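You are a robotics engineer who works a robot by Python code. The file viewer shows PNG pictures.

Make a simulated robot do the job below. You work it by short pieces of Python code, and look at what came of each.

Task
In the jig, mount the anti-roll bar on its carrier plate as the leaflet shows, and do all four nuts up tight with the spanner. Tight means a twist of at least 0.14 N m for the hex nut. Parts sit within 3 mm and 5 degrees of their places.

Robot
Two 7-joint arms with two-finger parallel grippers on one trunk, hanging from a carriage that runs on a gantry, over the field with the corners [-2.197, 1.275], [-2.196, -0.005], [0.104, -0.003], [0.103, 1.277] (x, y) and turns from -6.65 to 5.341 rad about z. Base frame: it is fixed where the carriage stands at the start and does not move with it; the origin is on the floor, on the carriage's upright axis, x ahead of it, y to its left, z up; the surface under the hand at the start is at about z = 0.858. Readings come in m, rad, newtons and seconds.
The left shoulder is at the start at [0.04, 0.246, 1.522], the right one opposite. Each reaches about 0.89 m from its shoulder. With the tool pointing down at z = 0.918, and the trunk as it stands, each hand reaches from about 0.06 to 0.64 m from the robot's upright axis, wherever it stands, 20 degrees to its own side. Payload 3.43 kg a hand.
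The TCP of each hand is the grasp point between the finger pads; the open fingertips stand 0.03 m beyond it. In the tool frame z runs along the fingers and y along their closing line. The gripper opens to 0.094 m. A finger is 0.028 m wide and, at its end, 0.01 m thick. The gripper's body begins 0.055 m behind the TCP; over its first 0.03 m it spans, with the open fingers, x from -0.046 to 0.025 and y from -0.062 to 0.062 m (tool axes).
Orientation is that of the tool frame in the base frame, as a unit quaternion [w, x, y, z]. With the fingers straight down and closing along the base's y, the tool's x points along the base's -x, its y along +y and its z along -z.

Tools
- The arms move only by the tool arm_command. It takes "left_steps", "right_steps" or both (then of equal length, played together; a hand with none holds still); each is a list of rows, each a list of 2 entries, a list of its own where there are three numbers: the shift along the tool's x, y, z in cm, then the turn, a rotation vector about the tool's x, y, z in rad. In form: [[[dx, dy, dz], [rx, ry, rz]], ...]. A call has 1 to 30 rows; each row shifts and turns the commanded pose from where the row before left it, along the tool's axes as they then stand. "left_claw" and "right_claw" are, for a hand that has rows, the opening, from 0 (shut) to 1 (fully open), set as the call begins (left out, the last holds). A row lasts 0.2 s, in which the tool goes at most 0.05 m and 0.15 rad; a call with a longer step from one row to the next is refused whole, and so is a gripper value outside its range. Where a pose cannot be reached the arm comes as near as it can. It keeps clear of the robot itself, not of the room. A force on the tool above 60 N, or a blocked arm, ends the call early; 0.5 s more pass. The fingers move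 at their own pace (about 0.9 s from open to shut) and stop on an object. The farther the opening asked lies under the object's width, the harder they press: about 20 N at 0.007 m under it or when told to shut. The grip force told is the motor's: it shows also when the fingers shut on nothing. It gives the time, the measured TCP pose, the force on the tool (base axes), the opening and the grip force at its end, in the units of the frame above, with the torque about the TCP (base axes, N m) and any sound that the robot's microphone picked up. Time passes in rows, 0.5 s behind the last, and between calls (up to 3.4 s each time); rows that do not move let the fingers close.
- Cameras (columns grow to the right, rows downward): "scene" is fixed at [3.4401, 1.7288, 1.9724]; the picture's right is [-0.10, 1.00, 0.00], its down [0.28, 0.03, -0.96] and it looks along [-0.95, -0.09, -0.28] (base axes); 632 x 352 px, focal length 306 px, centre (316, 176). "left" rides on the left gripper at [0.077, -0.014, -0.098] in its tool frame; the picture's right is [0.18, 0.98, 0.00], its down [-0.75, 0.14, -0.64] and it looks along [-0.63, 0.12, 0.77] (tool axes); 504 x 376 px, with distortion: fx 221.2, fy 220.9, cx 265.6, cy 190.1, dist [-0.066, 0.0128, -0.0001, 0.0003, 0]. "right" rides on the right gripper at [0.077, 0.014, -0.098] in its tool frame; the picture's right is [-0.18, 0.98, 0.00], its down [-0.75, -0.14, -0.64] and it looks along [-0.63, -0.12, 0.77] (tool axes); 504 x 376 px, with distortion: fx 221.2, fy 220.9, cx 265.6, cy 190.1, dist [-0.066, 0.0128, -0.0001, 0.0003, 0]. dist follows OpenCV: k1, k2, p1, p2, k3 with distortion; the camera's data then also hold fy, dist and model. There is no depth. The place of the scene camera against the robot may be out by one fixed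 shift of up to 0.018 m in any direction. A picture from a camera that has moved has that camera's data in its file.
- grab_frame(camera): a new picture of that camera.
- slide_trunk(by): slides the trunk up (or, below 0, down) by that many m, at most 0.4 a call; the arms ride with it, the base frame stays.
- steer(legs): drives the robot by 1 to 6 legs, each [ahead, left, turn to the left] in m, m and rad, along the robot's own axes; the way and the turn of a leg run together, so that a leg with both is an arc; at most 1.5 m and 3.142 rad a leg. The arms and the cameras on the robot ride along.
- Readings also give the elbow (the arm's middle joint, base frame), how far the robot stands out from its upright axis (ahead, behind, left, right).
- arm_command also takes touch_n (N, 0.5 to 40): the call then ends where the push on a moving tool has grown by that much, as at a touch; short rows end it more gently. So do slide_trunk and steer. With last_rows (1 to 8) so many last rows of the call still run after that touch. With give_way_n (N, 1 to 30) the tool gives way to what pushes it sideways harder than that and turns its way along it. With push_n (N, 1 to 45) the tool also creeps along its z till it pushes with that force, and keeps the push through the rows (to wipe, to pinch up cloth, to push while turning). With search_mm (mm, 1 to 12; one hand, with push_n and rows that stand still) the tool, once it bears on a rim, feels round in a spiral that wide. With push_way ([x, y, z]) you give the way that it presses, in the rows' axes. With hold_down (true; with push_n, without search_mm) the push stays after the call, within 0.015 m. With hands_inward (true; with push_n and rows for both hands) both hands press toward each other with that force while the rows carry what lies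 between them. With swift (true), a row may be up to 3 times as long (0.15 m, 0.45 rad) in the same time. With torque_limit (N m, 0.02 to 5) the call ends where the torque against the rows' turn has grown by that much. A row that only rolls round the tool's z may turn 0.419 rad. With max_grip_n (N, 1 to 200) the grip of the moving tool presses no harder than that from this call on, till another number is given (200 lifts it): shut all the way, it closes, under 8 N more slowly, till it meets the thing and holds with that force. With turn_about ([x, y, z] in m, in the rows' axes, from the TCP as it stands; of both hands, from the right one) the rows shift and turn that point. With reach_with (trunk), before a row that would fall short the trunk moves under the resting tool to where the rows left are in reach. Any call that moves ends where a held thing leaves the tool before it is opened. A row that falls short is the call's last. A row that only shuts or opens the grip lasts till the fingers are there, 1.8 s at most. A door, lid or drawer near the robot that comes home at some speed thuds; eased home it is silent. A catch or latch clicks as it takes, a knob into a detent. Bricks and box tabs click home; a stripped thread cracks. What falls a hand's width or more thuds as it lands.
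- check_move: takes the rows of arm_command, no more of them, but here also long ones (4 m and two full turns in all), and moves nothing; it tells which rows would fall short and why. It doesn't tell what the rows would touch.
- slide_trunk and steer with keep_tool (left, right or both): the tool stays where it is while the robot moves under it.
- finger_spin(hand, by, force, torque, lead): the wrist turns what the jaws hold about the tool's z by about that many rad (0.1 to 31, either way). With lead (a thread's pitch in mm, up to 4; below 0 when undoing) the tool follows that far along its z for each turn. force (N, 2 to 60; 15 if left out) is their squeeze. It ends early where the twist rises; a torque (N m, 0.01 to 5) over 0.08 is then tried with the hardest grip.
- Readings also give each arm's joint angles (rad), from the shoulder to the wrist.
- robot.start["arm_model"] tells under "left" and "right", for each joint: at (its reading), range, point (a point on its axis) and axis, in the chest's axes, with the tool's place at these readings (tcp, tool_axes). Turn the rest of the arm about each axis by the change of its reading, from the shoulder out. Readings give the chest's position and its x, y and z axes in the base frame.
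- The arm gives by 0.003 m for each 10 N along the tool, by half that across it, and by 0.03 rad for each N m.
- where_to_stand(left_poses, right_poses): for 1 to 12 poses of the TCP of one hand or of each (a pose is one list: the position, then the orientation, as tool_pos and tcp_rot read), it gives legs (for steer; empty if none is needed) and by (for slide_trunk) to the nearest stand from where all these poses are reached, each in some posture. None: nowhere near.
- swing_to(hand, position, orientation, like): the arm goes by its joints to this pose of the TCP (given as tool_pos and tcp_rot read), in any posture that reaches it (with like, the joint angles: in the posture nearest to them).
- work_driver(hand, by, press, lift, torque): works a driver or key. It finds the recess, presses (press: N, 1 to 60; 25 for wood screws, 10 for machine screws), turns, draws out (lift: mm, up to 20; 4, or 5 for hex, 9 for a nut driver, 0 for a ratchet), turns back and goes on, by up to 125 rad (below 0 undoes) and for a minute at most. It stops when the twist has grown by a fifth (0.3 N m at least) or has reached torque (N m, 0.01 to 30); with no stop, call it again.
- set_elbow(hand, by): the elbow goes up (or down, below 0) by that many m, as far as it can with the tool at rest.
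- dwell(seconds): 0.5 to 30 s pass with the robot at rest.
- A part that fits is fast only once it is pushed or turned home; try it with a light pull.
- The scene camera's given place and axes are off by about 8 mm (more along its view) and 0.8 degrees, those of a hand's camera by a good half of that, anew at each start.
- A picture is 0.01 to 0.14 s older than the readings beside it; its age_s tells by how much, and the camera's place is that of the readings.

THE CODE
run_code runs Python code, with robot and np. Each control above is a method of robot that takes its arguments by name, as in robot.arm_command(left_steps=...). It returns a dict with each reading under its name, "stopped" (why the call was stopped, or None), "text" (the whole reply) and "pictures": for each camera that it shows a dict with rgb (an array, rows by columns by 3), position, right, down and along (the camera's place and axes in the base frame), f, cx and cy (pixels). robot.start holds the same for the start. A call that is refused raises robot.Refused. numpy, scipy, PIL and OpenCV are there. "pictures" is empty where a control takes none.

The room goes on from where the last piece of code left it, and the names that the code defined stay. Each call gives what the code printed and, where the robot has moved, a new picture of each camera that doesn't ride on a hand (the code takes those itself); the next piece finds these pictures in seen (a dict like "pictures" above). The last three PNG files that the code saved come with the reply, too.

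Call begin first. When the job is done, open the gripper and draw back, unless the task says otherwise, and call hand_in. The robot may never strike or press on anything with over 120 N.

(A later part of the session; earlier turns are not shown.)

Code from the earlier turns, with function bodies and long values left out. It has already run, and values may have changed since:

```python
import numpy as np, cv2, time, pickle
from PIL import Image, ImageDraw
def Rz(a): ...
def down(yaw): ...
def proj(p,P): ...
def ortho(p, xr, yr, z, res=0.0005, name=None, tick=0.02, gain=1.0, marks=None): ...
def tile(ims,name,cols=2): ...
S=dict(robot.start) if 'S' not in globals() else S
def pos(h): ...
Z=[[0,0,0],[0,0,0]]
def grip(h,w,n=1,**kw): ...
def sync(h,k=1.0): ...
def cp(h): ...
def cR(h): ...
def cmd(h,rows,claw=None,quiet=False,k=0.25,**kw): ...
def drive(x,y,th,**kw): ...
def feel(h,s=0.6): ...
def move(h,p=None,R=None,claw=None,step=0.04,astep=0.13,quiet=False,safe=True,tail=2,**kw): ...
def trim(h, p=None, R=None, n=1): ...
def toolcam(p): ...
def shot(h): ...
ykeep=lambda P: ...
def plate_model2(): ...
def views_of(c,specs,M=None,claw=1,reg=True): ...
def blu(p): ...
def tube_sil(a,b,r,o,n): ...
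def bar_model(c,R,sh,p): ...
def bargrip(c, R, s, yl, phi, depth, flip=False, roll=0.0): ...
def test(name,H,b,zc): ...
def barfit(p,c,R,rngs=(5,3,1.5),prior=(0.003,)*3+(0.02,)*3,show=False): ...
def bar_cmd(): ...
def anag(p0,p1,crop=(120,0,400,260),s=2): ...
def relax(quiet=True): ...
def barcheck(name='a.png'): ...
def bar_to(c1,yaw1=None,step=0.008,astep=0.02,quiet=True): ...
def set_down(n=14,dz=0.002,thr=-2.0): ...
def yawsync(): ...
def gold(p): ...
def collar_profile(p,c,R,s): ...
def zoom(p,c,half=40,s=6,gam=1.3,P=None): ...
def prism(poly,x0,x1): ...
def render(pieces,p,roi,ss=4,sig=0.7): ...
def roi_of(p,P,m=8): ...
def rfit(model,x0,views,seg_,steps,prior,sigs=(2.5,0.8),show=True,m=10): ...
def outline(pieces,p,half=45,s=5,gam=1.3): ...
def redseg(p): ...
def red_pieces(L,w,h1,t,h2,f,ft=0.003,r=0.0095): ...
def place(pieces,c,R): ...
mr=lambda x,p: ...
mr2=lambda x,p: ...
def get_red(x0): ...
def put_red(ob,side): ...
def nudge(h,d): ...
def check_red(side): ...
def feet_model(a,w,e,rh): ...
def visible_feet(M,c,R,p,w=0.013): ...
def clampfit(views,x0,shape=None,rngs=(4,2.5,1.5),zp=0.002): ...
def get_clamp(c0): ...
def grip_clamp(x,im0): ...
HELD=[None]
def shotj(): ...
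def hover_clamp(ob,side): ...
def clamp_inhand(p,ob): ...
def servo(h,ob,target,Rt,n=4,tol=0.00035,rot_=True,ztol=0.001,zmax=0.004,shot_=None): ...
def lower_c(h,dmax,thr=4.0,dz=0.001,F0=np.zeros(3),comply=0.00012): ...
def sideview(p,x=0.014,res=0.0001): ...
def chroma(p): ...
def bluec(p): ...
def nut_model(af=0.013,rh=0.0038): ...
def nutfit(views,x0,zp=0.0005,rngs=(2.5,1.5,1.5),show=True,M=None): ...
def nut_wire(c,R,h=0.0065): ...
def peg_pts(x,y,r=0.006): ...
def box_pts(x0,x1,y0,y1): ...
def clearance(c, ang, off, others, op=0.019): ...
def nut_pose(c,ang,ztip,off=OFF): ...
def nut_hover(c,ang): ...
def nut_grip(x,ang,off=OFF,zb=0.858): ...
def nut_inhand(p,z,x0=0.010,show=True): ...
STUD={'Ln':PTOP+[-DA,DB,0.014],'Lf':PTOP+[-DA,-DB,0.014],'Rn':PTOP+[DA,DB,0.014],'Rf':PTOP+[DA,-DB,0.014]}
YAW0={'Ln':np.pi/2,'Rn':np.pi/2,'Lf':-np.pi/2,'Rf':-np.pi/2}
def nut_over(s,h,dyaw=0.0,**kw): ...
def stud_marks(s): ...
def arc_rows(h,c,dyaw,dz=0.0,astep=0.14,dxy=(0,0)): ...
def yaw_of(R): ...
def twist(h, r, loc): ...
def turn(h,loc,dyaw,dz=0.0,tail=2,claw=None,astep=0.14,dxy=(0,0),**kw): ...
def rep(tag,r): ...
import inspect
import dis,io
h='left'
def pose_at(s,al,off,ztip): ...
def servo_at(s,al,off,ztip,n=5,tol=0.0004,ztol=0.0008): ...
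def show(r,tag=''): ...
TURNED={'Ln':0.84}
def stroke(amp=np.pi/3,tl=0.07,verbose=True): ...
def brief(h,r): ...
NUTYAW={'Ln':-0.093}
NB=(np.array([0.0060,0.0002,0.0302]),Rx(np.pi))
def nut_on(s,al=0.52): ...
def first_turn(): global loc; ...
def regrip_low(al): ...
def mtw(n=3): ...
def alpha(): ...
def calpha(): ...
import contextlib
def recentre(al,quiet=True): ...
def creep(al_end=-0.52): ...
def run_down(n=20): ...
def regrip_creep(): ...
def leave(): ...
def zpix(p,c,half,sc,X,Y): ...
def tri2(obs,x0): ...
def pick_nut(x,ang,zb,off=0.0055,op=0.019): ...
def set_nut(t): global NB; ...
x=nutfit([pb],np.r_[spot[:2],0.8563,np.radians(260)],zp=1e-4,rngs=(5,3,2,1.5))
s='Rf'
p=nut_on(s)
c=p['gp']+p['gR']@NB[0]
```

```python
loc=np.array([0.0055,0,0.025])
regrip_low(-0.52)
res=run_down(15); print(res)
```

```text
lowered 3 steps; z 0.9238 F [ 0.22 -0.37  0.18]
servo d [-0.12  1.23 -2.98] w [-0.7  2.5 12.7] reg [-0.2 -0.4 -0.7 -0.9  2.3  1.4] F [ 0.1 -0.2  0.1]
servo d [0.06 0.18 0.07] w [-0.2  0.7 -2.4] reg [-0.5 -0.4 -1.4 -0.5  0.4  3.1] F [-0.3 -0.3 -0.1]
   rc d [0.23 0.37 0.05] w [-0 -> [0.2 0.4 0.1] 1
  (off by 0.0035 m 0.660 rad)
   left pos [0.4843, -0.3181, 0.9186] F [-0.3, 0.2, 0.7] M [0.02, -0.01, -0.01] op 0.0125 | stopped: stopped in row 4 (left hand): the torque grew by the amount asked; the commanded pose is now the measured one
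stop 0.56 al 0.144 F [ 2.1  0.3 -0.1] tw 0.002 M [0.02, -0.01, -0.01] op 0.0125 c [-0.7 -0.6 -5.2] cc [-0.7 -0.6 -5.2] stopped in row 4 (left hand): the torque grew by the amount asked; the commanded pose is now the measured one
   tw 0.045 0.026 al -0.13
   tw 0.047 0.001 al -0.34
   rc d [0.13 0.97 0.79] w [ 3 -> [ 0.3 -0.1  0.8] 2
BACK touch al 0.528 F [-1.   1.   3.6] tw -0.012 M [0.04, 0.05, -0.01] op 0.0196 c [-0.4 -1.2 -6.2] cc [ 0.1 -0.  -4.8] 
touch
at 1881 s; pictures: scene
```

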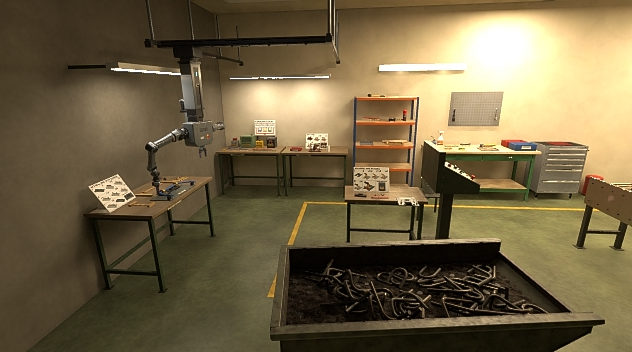

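```python
ZT=0.8916
def recentre(al,quiet=True):
    sync(h,0.5)
    buf=io.StringIO()
    with contextlib.redirect_stdout(buf): p,d=servo_at(s,al,loc[0],ZT,tol=0.0007,ztol=0.0008)
    L=buf.getvalue().splitlines(); print('   rc',L[0][6:30],'->',np.round(d*1000,1),len(L))
r=nudge(h,(0,0,0.002)); show(r); recentre(0.52)
grip(h,0,1,quiet=True,k=0); r=cmd(h,[Z,Z],quiet=True,k=0); show(r)
r=turn(h,loc,-np.pi/3,tail=3); TURNED[s]+=np.pi/3; show(r)
res=run_down(15); print(res)
```

```text
al 0.525 F [ 0.3 -0.4 -0.2] tw 0.011 M [-0.02, 0.01, 0.01] op 0.0195 c [ 1.3  0.2 -3.2] cc [ 0.1 -0.  -2.8] 
   rc d [-0.34  0.75  0.07] w  -> [-0.1 -0.3  0.1] 3
 al 0.525 F [-2.1 -1.8 -0.1] tw 0.025 M [-0.05, 0.02, 0.04] op 0.0122 c [ 0.1  1.7 -2.5] cc [ 1.1  1.3 -3. ] 
 al -0.515 F [-1.3 -2.5  0.3] tw -0.039 M [-0.09, 0.04, -0.04] op 0.0122 c [-0.2  0.4 -3.1] cc [ 1.1  1.3 -3. ] 
   rc d [ 0.87 -1.48  0.22] w  -> [-0.2  0.6  0.1] 2
   rc d [ 0.7   0.65 -0.77] w  -> [-0.  -0.4 -0.8] 3
   rc d [ 0.51 -1.14 -0.73] w  -> [-0.6 -0.1  0.4] 4
   rc d [ 0.01 -0.72 -0.43] w  -> [-0.4  0.2 -0.6] 4
   rc d [-0.69  1.63  0.51] w  -> [-0.4 -0.4  0.6] 3
3.34 al -0.516 F [-2.7 -2.3 -0.2] tw 0.033 M [-0.03, 0.13, 0.04] op 0.0125 c [-1.  -0.7 -2.4] cc [-0.1 -0.4 -2.9] 
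None
at 2005 s; pictures: scene
```

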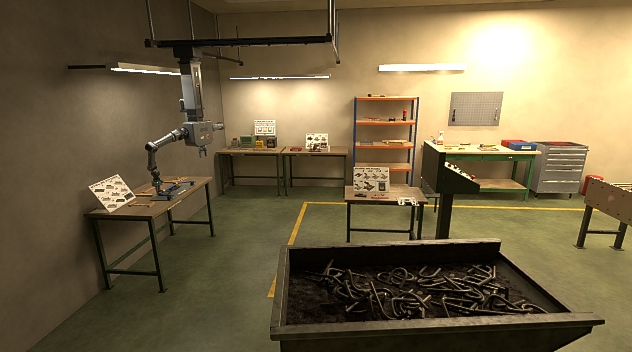

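```python
res=run_down(14); print(res,TURNED[s]/2/np.pi)
if res=='snug': p=leave()
```

```text
rc d [-1.55 -0.88 -0.1 ] w  -> [ 0.5 -0.   0.8] 2
   rc d [ 0.45 -0.09  0.18] w  -> [ 0.4 -0.1  0.2] 1
   rc d [ 0.18 -0.34 -0.33] w  -> [ 0.2 -0.3 -0.3] 1
   rc d [ 0.26 -0.49  0.76] w  -> [ 0.3 -0.5  0.8] 1
  (off by 0.0016 m 0.142 rad)
   left pos [0.4816, -0.3182, 0.9208] F [-0.7, -1.1, 1.1] M [0.0, 0.02, -0.01] op 0.0124 | stopped: stopped in row 8 (left hand): the torque grew by the amount asked; the commanded pose is now the measured one
stop 4.99 al -0.363 F [-0.4 -0.3  0.4] tw -0.011 M [0.0, 0.02, -0.01] op 0.0124 c [-0.8 -0.8 -3. ] cc [-0.8 -0.8 -3. ] stopped in row 8 (left hand): the torque grew by the amount asked; the commanded pose is now the measured one
   tw 0.066 0.019 al -0.43
  (off by 0.0058 m 0.955 rad)
   left pos [0.4865, -0.3167, 0.9212] F [0.5, 0.0, -0.3] M [-0.02, -0.07, -0.07] op 0.0124 | stopped: stopped in row 3 (left hand): the torque grew by the amount asked; the commanded pose is now the measured one
stop 5.03 al 0.435 F [1.8 1.5 0.2] tw -0.057 M [-0.02, -0.07, -0.07] op 0.0124 c [-0.2  0.6 -2.6] cc [-0.2  0.6 -2.6] stopped in row 3 (left hand): the torque grew by the amount asked; the commanded pose is now the measured one
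   tw 0.081 0.078 al 0.37
snug 5.043883997999646
fit [ 0.4841 -0.3119  0.895   0.3998] n [46] med 0.50
nut at z=.895: [-0.21  0.16] yaw 0.3998112061435918
at 2091 s; pictures: scene, a.png
```

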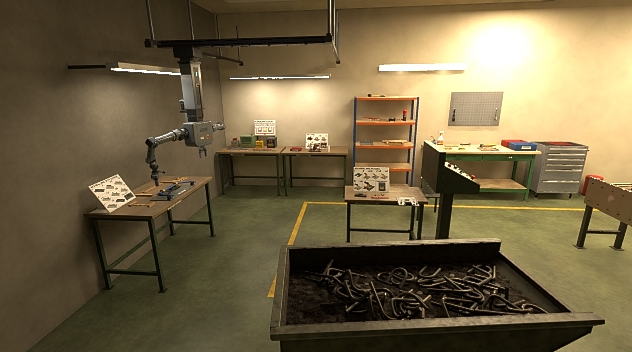

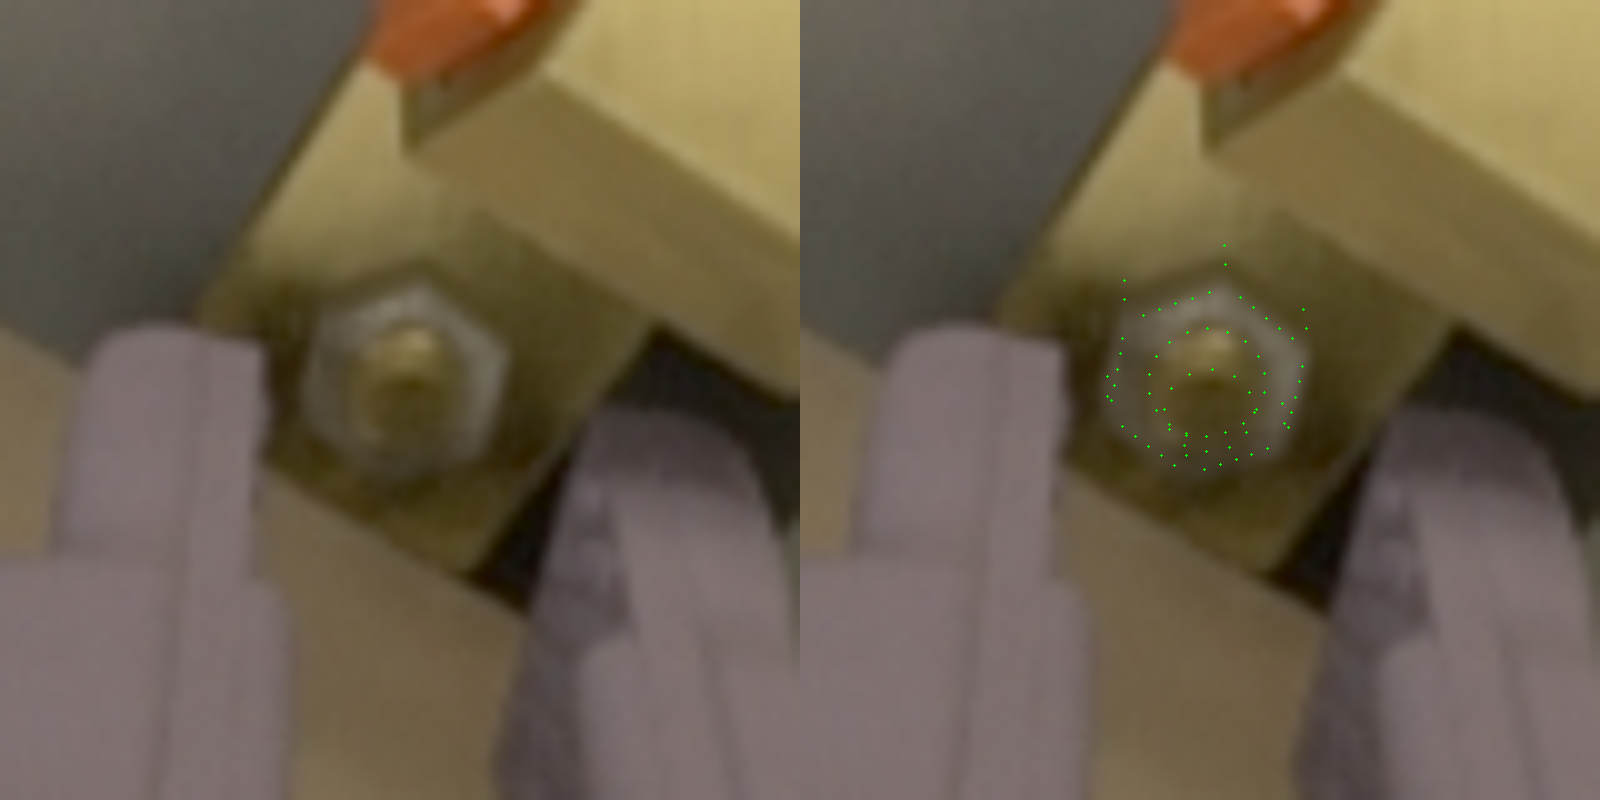

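```python
print(NUTYAW)
move(h,[0.33,-0.30,1.02],down(np.radians(200)),quiet=True)
move(h,[0.22,-0.33,1.02],down(np.radians(110)),quiet=True)
drive(-0.25,0.01,-1.81); print(pos(h))
SV=[]
def look(c,angd,ztip,off=0.03):
    p_,R_=nut_pose(np.array(c),np.radians(angd),ztip,off); move(h,p_,R_,quiet=True,claw=1.0); feel(h); p=shot('left'); SV.append(p); print(angd,S['left_joint angles']); return p
look((-0.14,-0.445),270,0.93)
look((-0.075,-0.448),270,0.90)
look((-0.215,-0.445),270,0.90)
tile([Image.fromarray((255*(p['rgb']/255.)**(1/1.4)).astype(np.uint8)).resize((1008,752),Image.BICUBIC) for p in SV[:2]],'a.png')
Image.fromarray((255*(SV[2]['rgb']/255.)**(1/1.4)).astype(np.uint8)).resize((1008,752),Image.BICUBIC).save('b.png')
```

```text
{'Ln': -0.093, 'Rn': np.float64(0.38776049520319383), 'Lf': np.float64(-0.5027046056097957), 'Rf': np.float64(0.3998112061435918)}
base [-0.2511, 0.0132, -1.818]
[-0.1279 -0.3325  1.0183]
270 [1.012, 0.714, -1.689, 1.66, -1.1, -0.454, -0.459]
270 [0.953, 0.836, -1.719, 1.623, -0.956, -0.431, -0.639]
270 [0.974, 0.485, -1.698, 1.447, -1.077, -0.466, -0.45]
at 2106 s; pictures: scene, b.png
```

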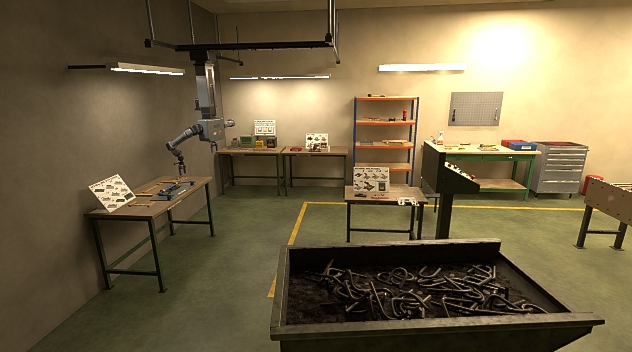

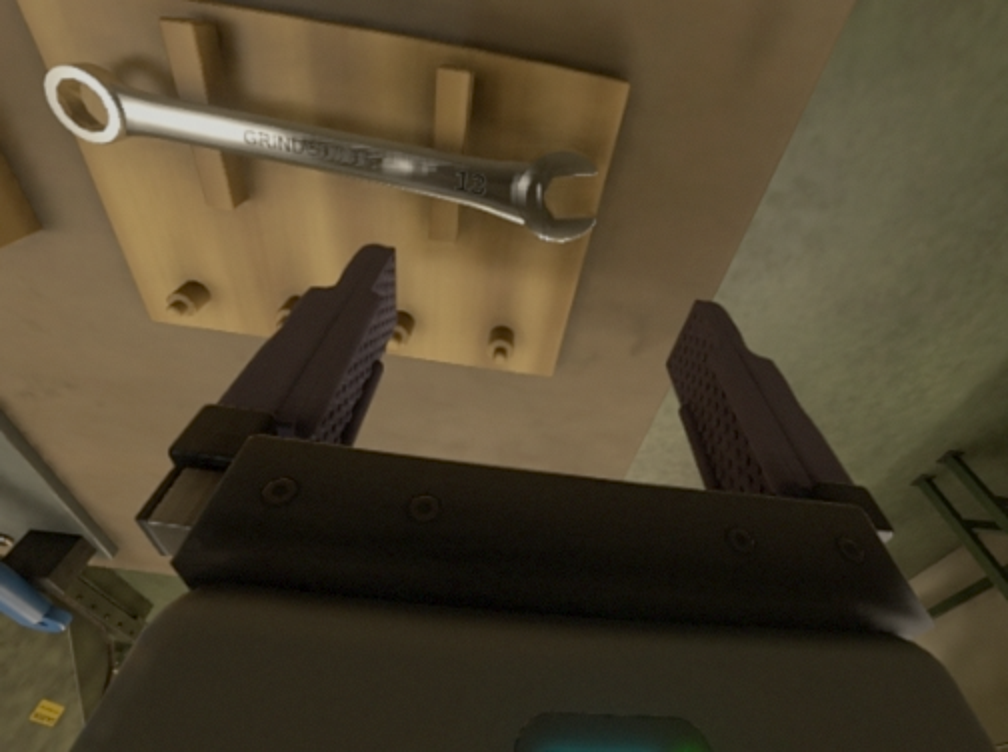

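```python
look((-0.215,-0.445),200,0.90)
look((-0.14,-0.445),270,0.91,0.06)
look((-0.075,-0.448),340,0.90)
look((-0.14,-0.448),360,0.90,0.01)
look((-0.075,-0.448),410,0.90)
look((-0.14,-0.448),450,0.91)
G=lambda p: Image.fromarray((255*(p['rgb']/255.)**(1/1.4)).astype(np.uint8))
tile([G(p) for p in SV],'a.png',3)
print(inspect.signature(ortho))
```

```text
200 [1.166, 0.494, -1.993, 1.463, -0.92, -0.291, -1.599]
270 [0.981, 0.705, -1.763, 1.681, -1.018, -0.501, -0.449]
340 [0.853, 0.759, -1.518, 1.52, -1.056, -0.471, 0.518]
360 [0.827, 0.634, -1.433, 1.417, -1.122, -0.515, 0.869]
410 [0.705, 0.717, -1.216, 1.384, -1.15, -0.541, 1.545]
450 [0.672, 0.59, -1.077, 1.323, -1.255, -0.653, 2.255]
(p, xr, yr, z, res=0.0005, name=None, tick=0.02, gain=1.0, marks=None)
at 2122 s; pictures: scene, a.png
```

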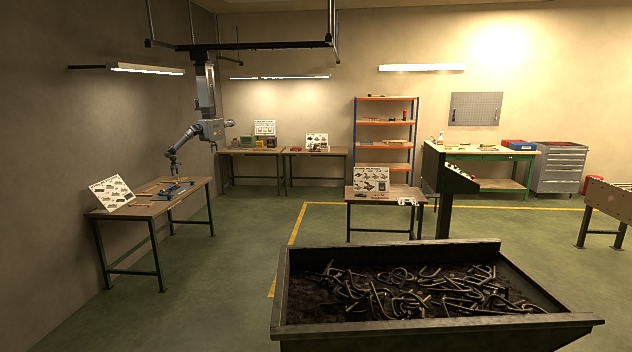

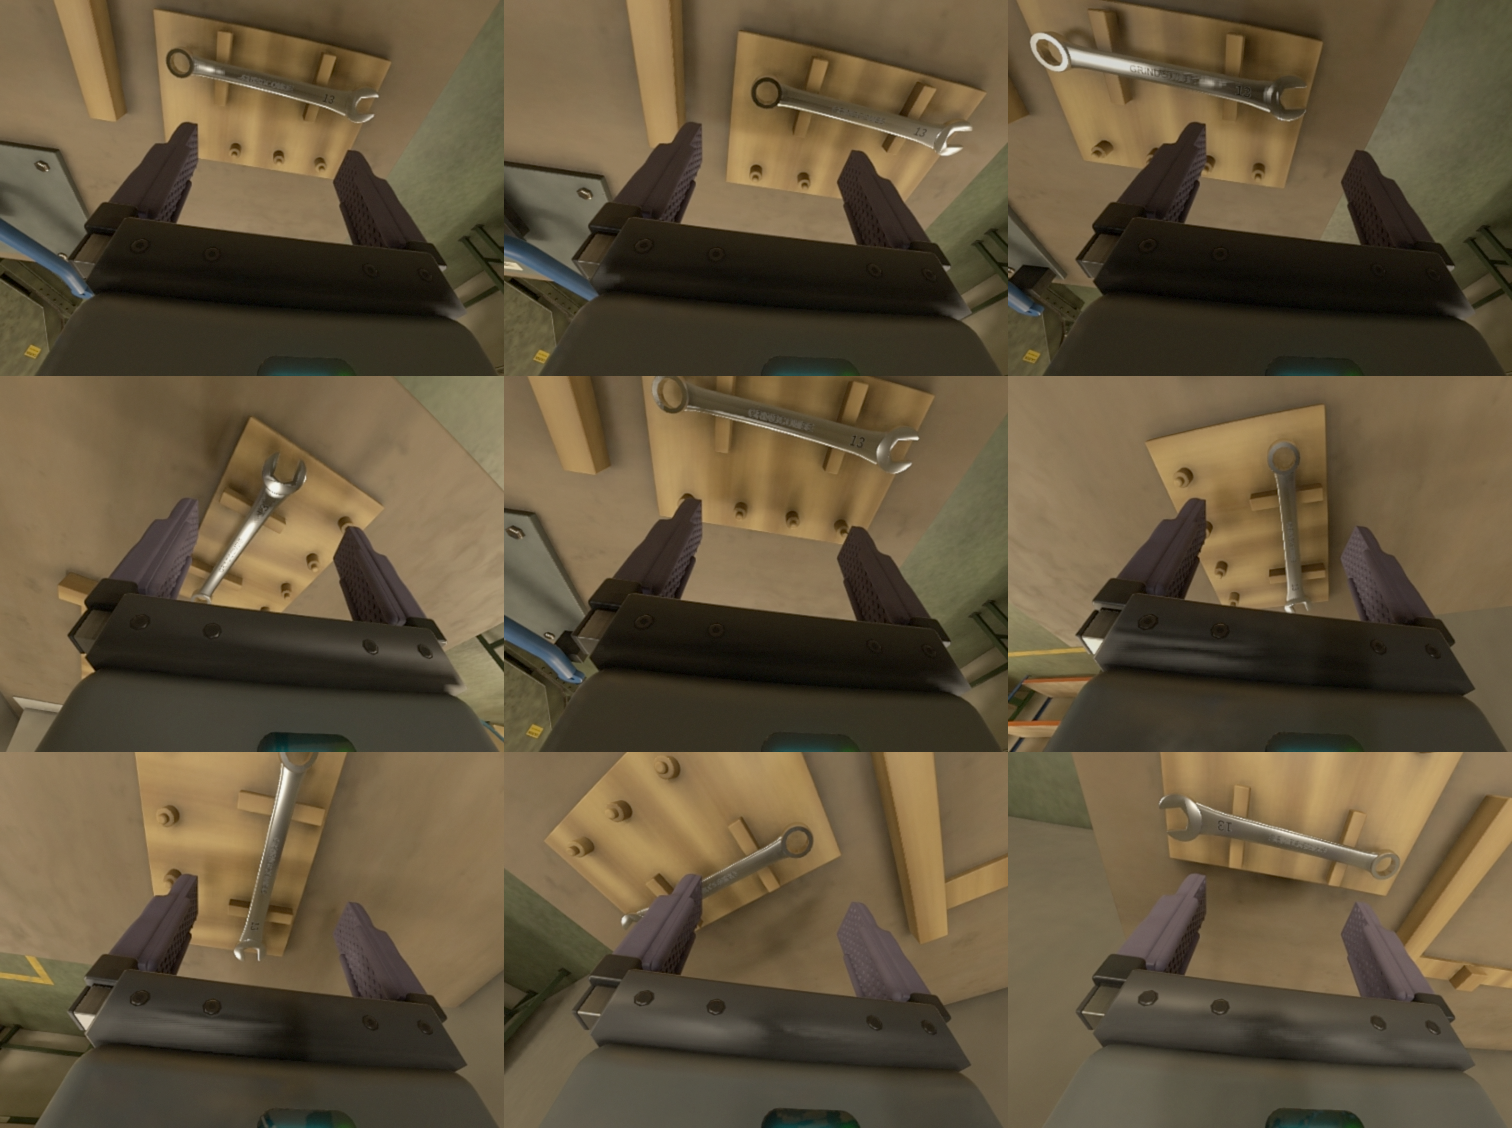

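```python
def rect(p,xr,yr,z,res=0.0002,gam=1.4,O=np.zeros(3),Rm=np.eye(3),tick=0.01):
    xs=np.arange(xr[0],xr[1],res); ys=np.arange(yr[1],yr[0],-res); X,Y=np.meshgrid(xs,ys)
    P=np.c_[X.ravel(),Y.ravel(),np.full(X.size,z) if np.isscalar(z) else z(X.ravel(),Y.ravel())]@Rm.T+O
    uv=proj(p,P).astype(np.float32); a=cv2.remap(p['rgb'],uv[:,0].reshape(X.shape),uv[:,1].reshape(X.shape),cv2.INTER_CUBIC)
    im=Image.fromarray((255*(a/255.)**(1/gam)).astype(np.uint8))
    if tick:
        d=ImageDraw.Draw(im)
        for x in np.arange(np.ceil(xr[0]/tick),xr[1]/tick)*tick:
            for y in np.arange(np.ceil(yr[0]/tick),yr[1]/tick)*tick:
                u=(x-xr[0])/res; v=(yr[1]-y)/res; d.ellipse([u-1,v-1,u+1,v+1],fill=(0,255,255))
            d.text(((x-xr[0])/res-10,0),'%d'%round(x*1000),fill=(255,255,255))
        for y in np.arange(np.ceil(yr[0]/tick),yr[1]/tick)*tick: d.text((0,(yr[1]-y)/res-5),'%d'%round(y*1000),fill=(255,255,255))
    return im
tile([rect(SV[i],(-0.24,-0.045),(-0.468,-0.425),0.882) for i in (0,1,2,3,4,5,7,8)],'a.png',2)
for i,p in enumerate(SV): print(i,p['position'])
```

```text
0 [-0.1254 -0.4902  1.0615]
1 [-0.061  -0.491   1.0294]
2 [-0.1981 -0.4883  1.0256]
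3 [-0.2494 -0.4759  1.0269]
4 [-0.1253 -0.4593  1.0364]
5 [-0.0283 -0.4489  1.028 ]
6 [-0.0741 -0.4332  1.0259]
7 [-0.0583 -0.404   1.0266]
8 [-0.1572 -0.404   1.0363]
at 2122 s; pictures: a.png
```

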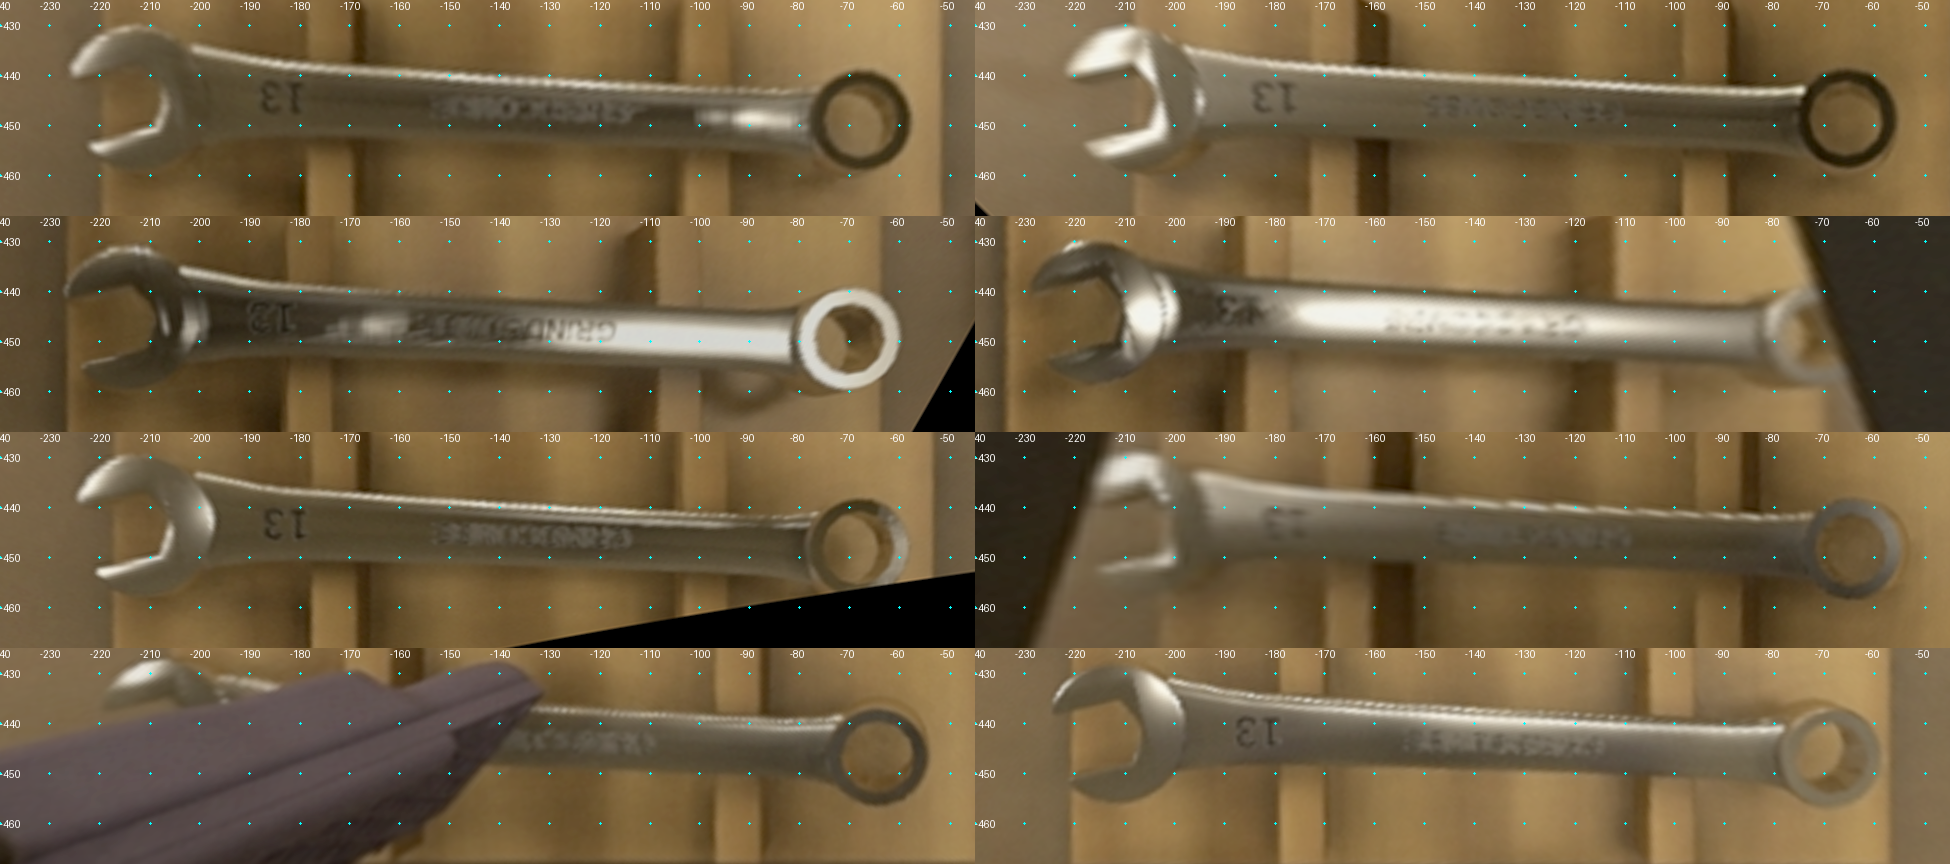

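```python
tile([rect(SV[i],(-0.235,-0.19),(-0.465,-0.424),0.8765,res=0.0001,tick=0.005) for i in (0,2,3,4,8)]+[rect(SV[i],(-0.09,-0.045),(-0.468,-0.427),0.877,res=0.0001,tick=0.005) for i in (1,2,5)],'a.png',4)
q=toolcam(SV[0])
for x_ in (0.05,0.06,0.07,0.075,0.08,0.085): print(x_,proj(q,np.array([[x_,y_,0.018] for y_ in (-0.012,0,0.012)])).round(0).tolist())
```

```text
0.05 [[267.0, 75.0], [291.0, 79.0], [315.0, 84.0]]
0.06 [[271.0, 51.0], [296.0, 57.0], [321.0, 62.0]]
0.07 [[275.0, 25.0], [302.0, 32.0], [329.0, 38.0]]
0.075 [[278.0, 11.0], [306.0, 18.0], [333.0, 24.0]]
0.08 [[280.0, -4.0], [309.0, 3.0], [337.0, 10.0]]
0.085 [[283.0, -19.0], [313.0, -12.0], [341.0, -4.0]]
at 2122 s; pictures: a.png
```

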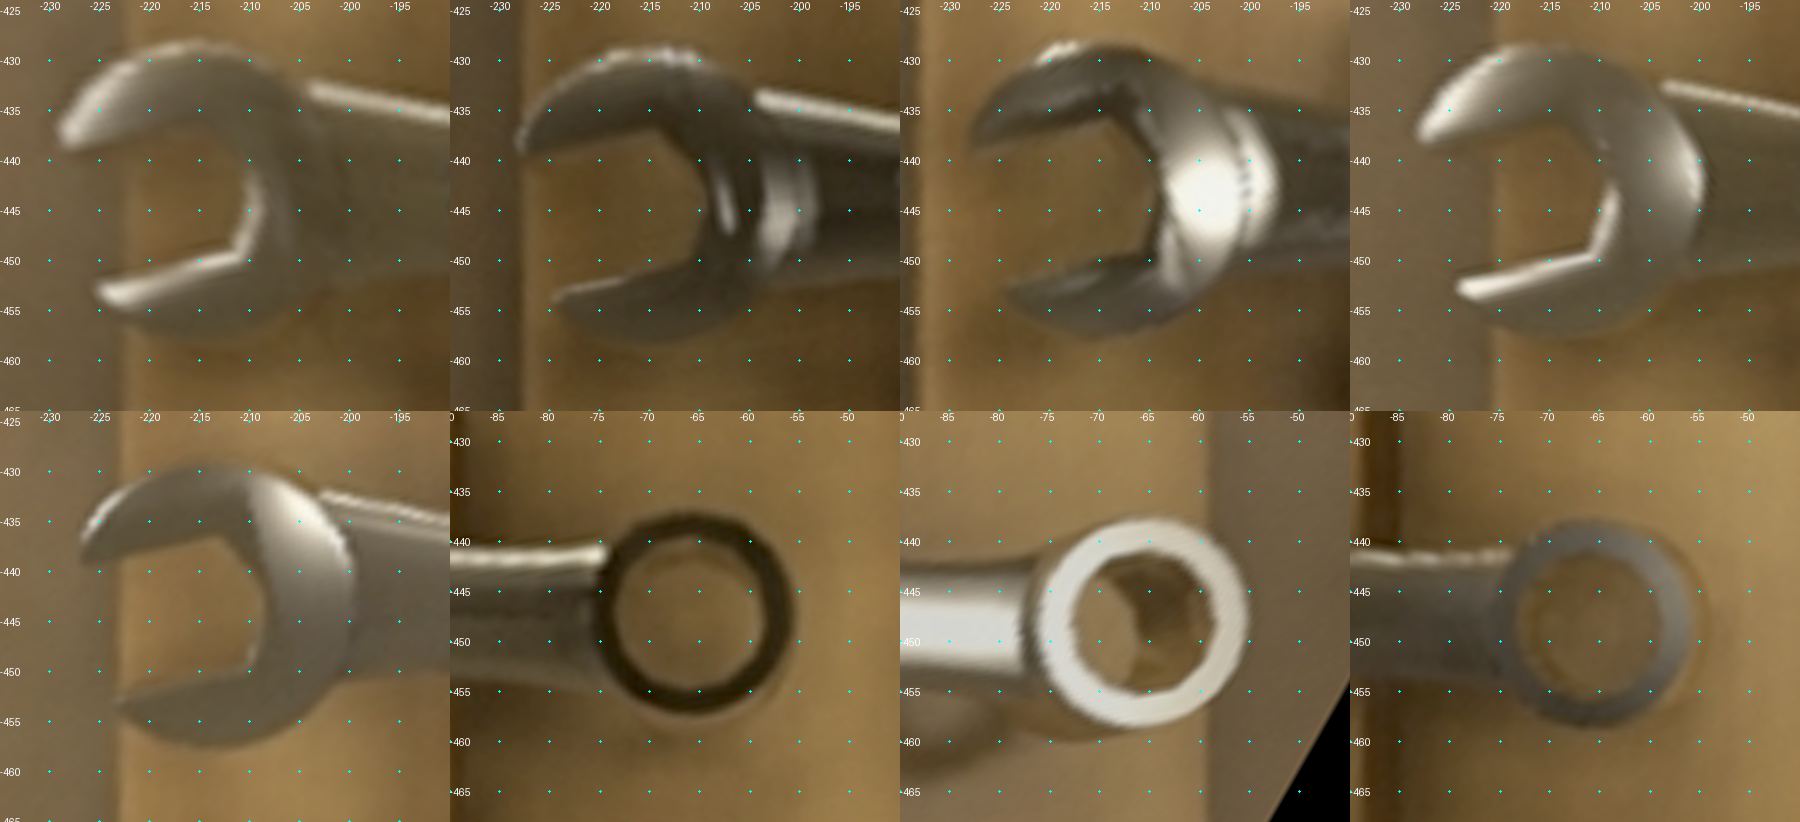

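```python
JW=np.array([-0.2160,-0.4437,0.8765]); RG=np.array([-0.0656,-0.4477,0.877]); aS=np.radians(178.2)
gS=np.array([-0.1555,-0.4447])
move(h,[-0.14,-0.43,0.96],down(np.radians(180)),quiet=True)
move(h,[-0.15,-0.44,0.96],down(np.radians(90)),quiet=True,claw=0.03/0.094)
p_,R_=nut_pose(gS,aS,0.92,0); move(h,p_,R_,quiet=True); print(S['left_joint angles'])
p_,R_=nut_pose(gS,aS,0.883,0); move(h,p_,R_,quiet=True,step=0.015); trim(h)
pa=shot('left'); print(pa['ep'])
im=rect(pa,(-0.24,-0.10),(-0.475,-0.415),0.8755,res=0.00015)
tile([im,G(pa).resize((933,696))],'a.png',2)
```

```text
[1.215, 0.581, -2.007, 1.538, -0.927, -0.274, -1.993]
trim (array([-0.3, -1.4,  0.9]), array([ 3. , -1.5,  2.6]))
[-0.1549 -0.4459  0.9141]
at 2133 s; pictures: scene, a.png
```

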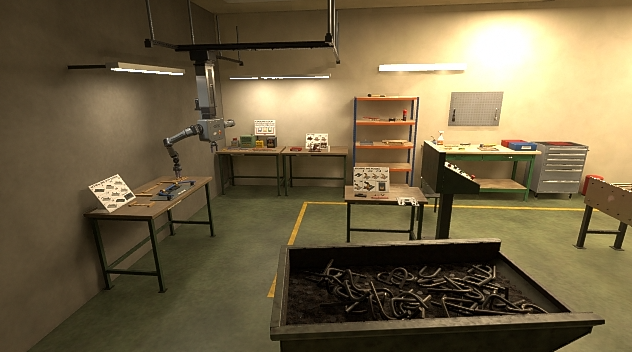

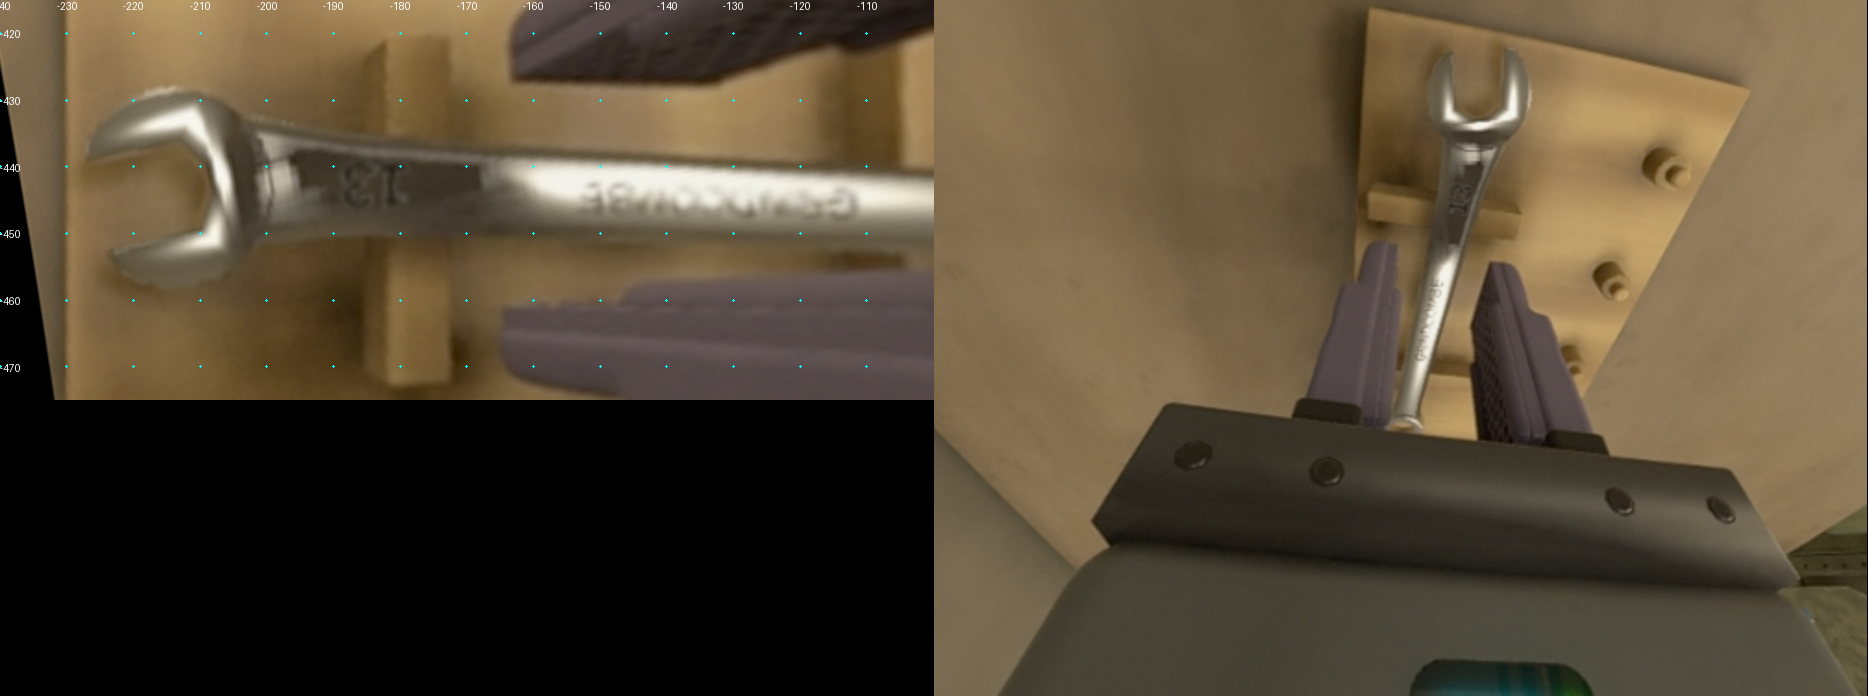

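```python
tgt=np.array([-0.1528,-0.4444,0.895])
nudge(h,np.r_[tgt[:2]-pa['ep'][:2],-0.002])
F0=feel(h); F=lower_c(h,0.016,1.5,dz=0.002,F0=F0,comply=0)
pa=shot('left'); print(pa['ep'])
e=tgt-pa['ep']
if F[2]<1.5 and np.abs(e).max()>0.0007: nudge(h,0.8*e); pa=shot('left'); print(pa['ep'])
ims=[rect(pa,(-0.24,-0.10),(-0.475,-0.415),0.8755,res=0.00015)]
if F[2]<1.5:
    r=grip(h,0,3,max_grip_n=200); print(S['left_grip_force'],feel(h)); pb=shot('left'); print(pb['ep']); ims.append(rect(pb,(-0.24,-0.10),(-0.475,-0.415),0.8755,res=0.00015))
    SPAN_HOME=(pb['ep'].copy(),pb['eR'].copy(),list(S['robot x, y, heading'])); PH=pb
tile(ims,'a.png',1)
```

```text
lowered 8 steps; z 0.8946 F [ 0.12  0.56 -0.03]
[-0.1539 -0.4435  0.8944]
[-0.154  -0.4434  0.8945]
   left pos [-0.1515, -0.4433, 0.8945] F [-0.33, 0.0, 0.03] M [0.01, 0.0, 0.0] op 0.0134 | stopped: None
20.3 [-0.04 -0.05  0.29]
[-0.152  -0.4436  0.8946]
at 2144 s; pictures: scene, a.png
```

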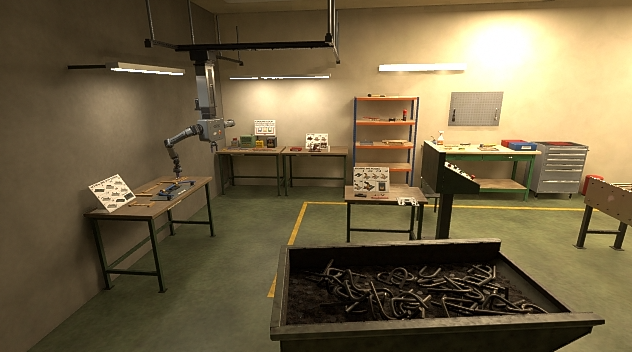

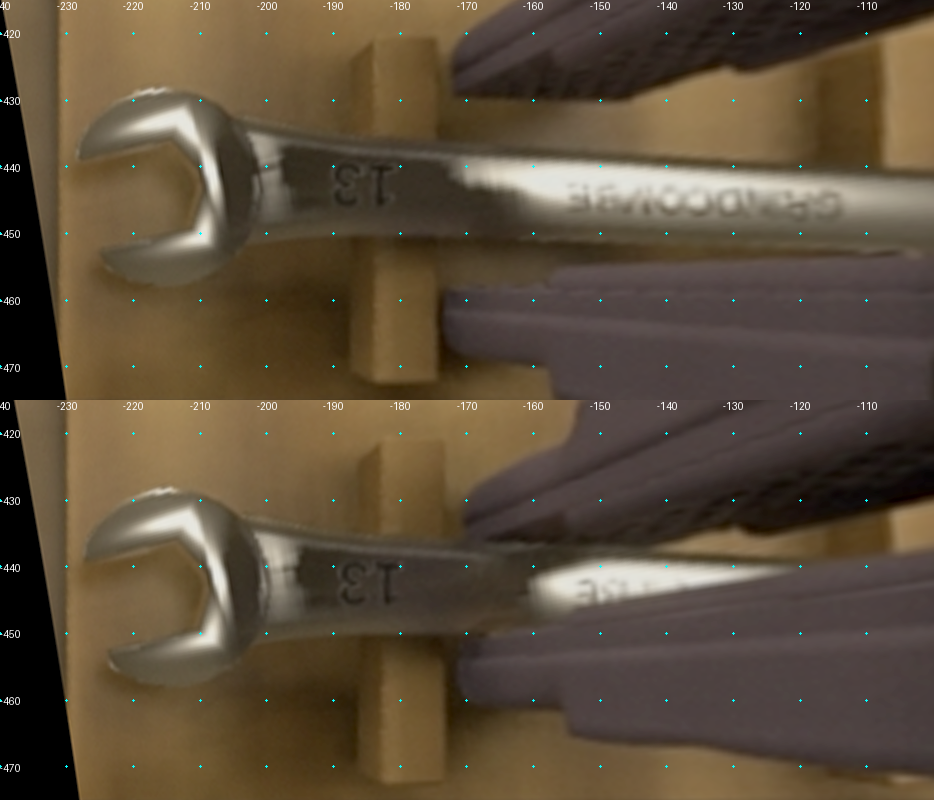

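```python
move(h,cp(h)+[0,0,0.012],cR(h),quiet=True,step=0.004,safe=False); print(feel(h),S['left_opening'])
move(h,cp(h)+[0,0,0.05],cR(h),quiet=True,step=0.02,safe=False); print(feel(h,1.5),S['left_opening'],S['left_moment'])
pc=shot('left')
ZS=0.8946-0.8755   # tool z of the jaw's top face
def jawview(p,z=None,xr=(0.035,0.085),yr=(-0.025,0.025),res=0.0001,marks=None,tick=0.005):
    # seen from above, tool x to the right, -tool y up
    q=toolcam(p); z=ZS if z is None else z
    im=rect(q,xr,yr,-z,res=res,Rm=np.diag([1,-1,-1.]),tick=tick)
    if marks is not None:
        d=ImageDraw.Draw(im)
        for x,y in marks: u=(x-xr[0])/res; v=(yr[1]+y)/res; d.ellipse([u-1.5,v-1.5,u+1.5,v+1.5],fill=(255,0,0))
    return im
tile([jawview(PH,res=0.00007),jawview(pc,res=0.00007)],'a.png'); G(pc).resize((1008,752)).save('b.png')
```

```text
[-0.11  0.02 -0.82] 0.0133
[-0.09 -0.04 -0.64] 0.0133 [0.0, 0.03, 0.01]
at 2149 s; pictures: scene, a.png, b.png
```

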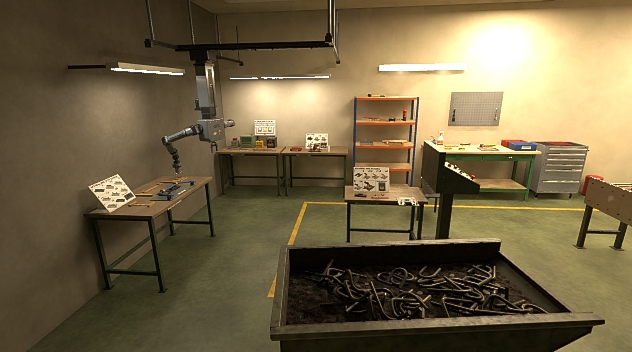

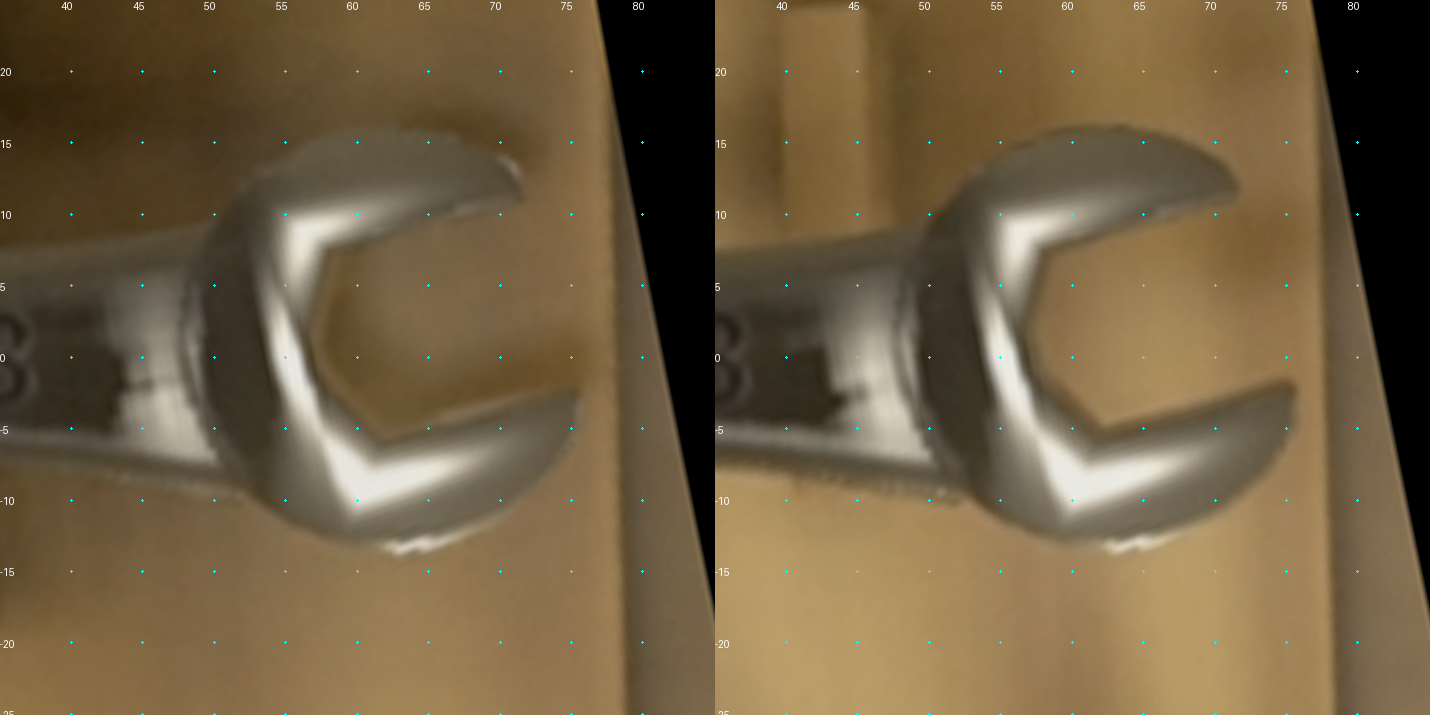

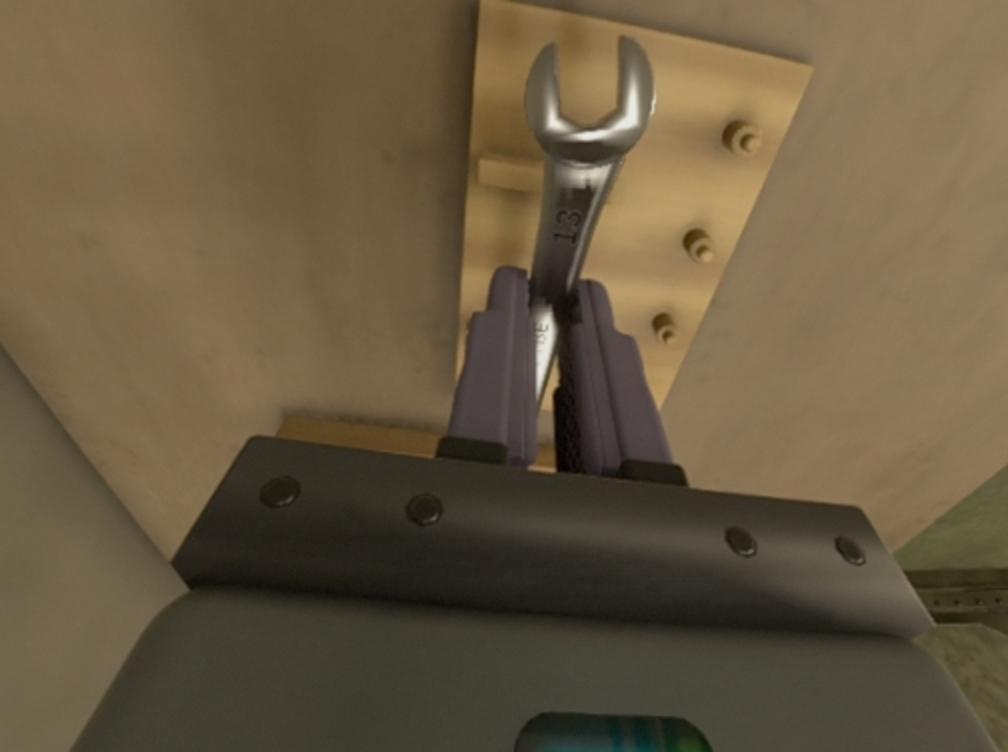

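```python
JA=np.radians(14.7); JT=np.array([0.0645,-0.0023,0.0218]); JD=np.array([np.cos(JA),-np.sin(JA),0]); JN=np.array([-np.sin(JA),-np.cos(JA),0])  # JN: left of the jaw, seen from above
def poly3(pts,z0=0.019,z1=0.025): return np.array([[x/1000,-y/1000,z] for x,y in pts for z in (z0,z1)])
SPM=[poly3([(52,12),(58,15.8),(63,16.4),(68,15.2),(71.8,12.5),(71.6,10.9),(58.6,7.4),(50,7)]),poly3([(53,-10),(60,-13),(66,-13.4),(73,-9),(75.8,-4),(75.3,-1.6),(62,-5),(52,-5)]),
     poly3([(0,7),(35,7.5),(52,11),(58.6,7.4),(57,0.5),(52,-10),(35,-7),(0,-7)]),poly3([(52,3),(57,0.5),(62,-5),(55,-10)])]
HELD[0]=SPM
def sp_pose(s,jd,back=0.0,side=0.0,z=0.893):
    R=down(jd-JA-np.pi); return np.r_[STUD[s][:2],z]-R@(JT+back*JD+side*JN),R
def sp_shot():
    p=shot('left'); q=toolcam(p); occ=np.zeros(p['mask'].shape,np.uint8)
    for P in SPM: cv2.fillConvexPoly(occ,cv2.convexHull(np.round(proj(q,P)).astype(np.int32)),1)
    p['mask']=p['mask']&(1-cv2.dilate(occ,np.ones((3,3),np.uint8))); return p
s='Ln'; jd=NUTYAW[s]+np.radians(270); print(np.degrees(jd))
move(h,np.r_[cp(h)[:2],1.02],cR(h),quiet=True)
move(h,[0.02,-0.25,1.02],down(jd-JA-np.pi),quiet=True)
drive(-0.10,0.06,-1.81); print(pos(h))
p_,R_=sp_pose(s,jd,0,0.0,0.98); move(h,p_,R_,quiet=True)
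p_,R_=sp_pose(s,jd,-0.0,-0.026,0.945); move(h,p_,R_,quiet=True); feel(h)
pa=sp_shot(); x=nutfit([pa],np.r_[STUD[s][:2],0.8955,NUTYAW[s]],zp=1e-4); print(S['left_joint angles'])
tile([G(pa).resize((1008,752)),zoom(pa,x[:3],38,10,1.4,nut_wire(x[:3],Rz(x[3])))],'a.png')
```

```text
264.67149250528337
base [-0.1058, 0.0631, -1.814]
[ 0.1712 -0.199   1.0149]
fit [ 0.2238 -0.2242  0.8955 -0.0838] n [18] med 0.13
[0.873, 1.536, -2.103, 2.121, -0.403, -0.534, -1.445]
at 2157 s; pictures: scene
```

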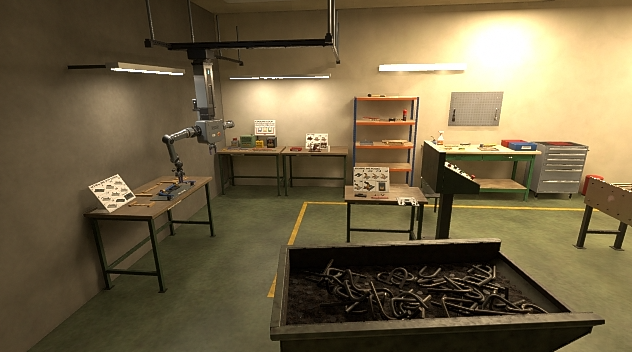

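```python
G(pa).resize((1008,752)).save('a.png'); zoom(pa,x[:3],38,10,1.4,nut_wire(x[:3],Rz(x[3]))).save('b.png')
print(pa['eR'].T@(x[:3]-pa['ep']))
```

```text
[0.0713 0.0211 0.0737]
at 2157 s; pictures: a.png, b.png
```

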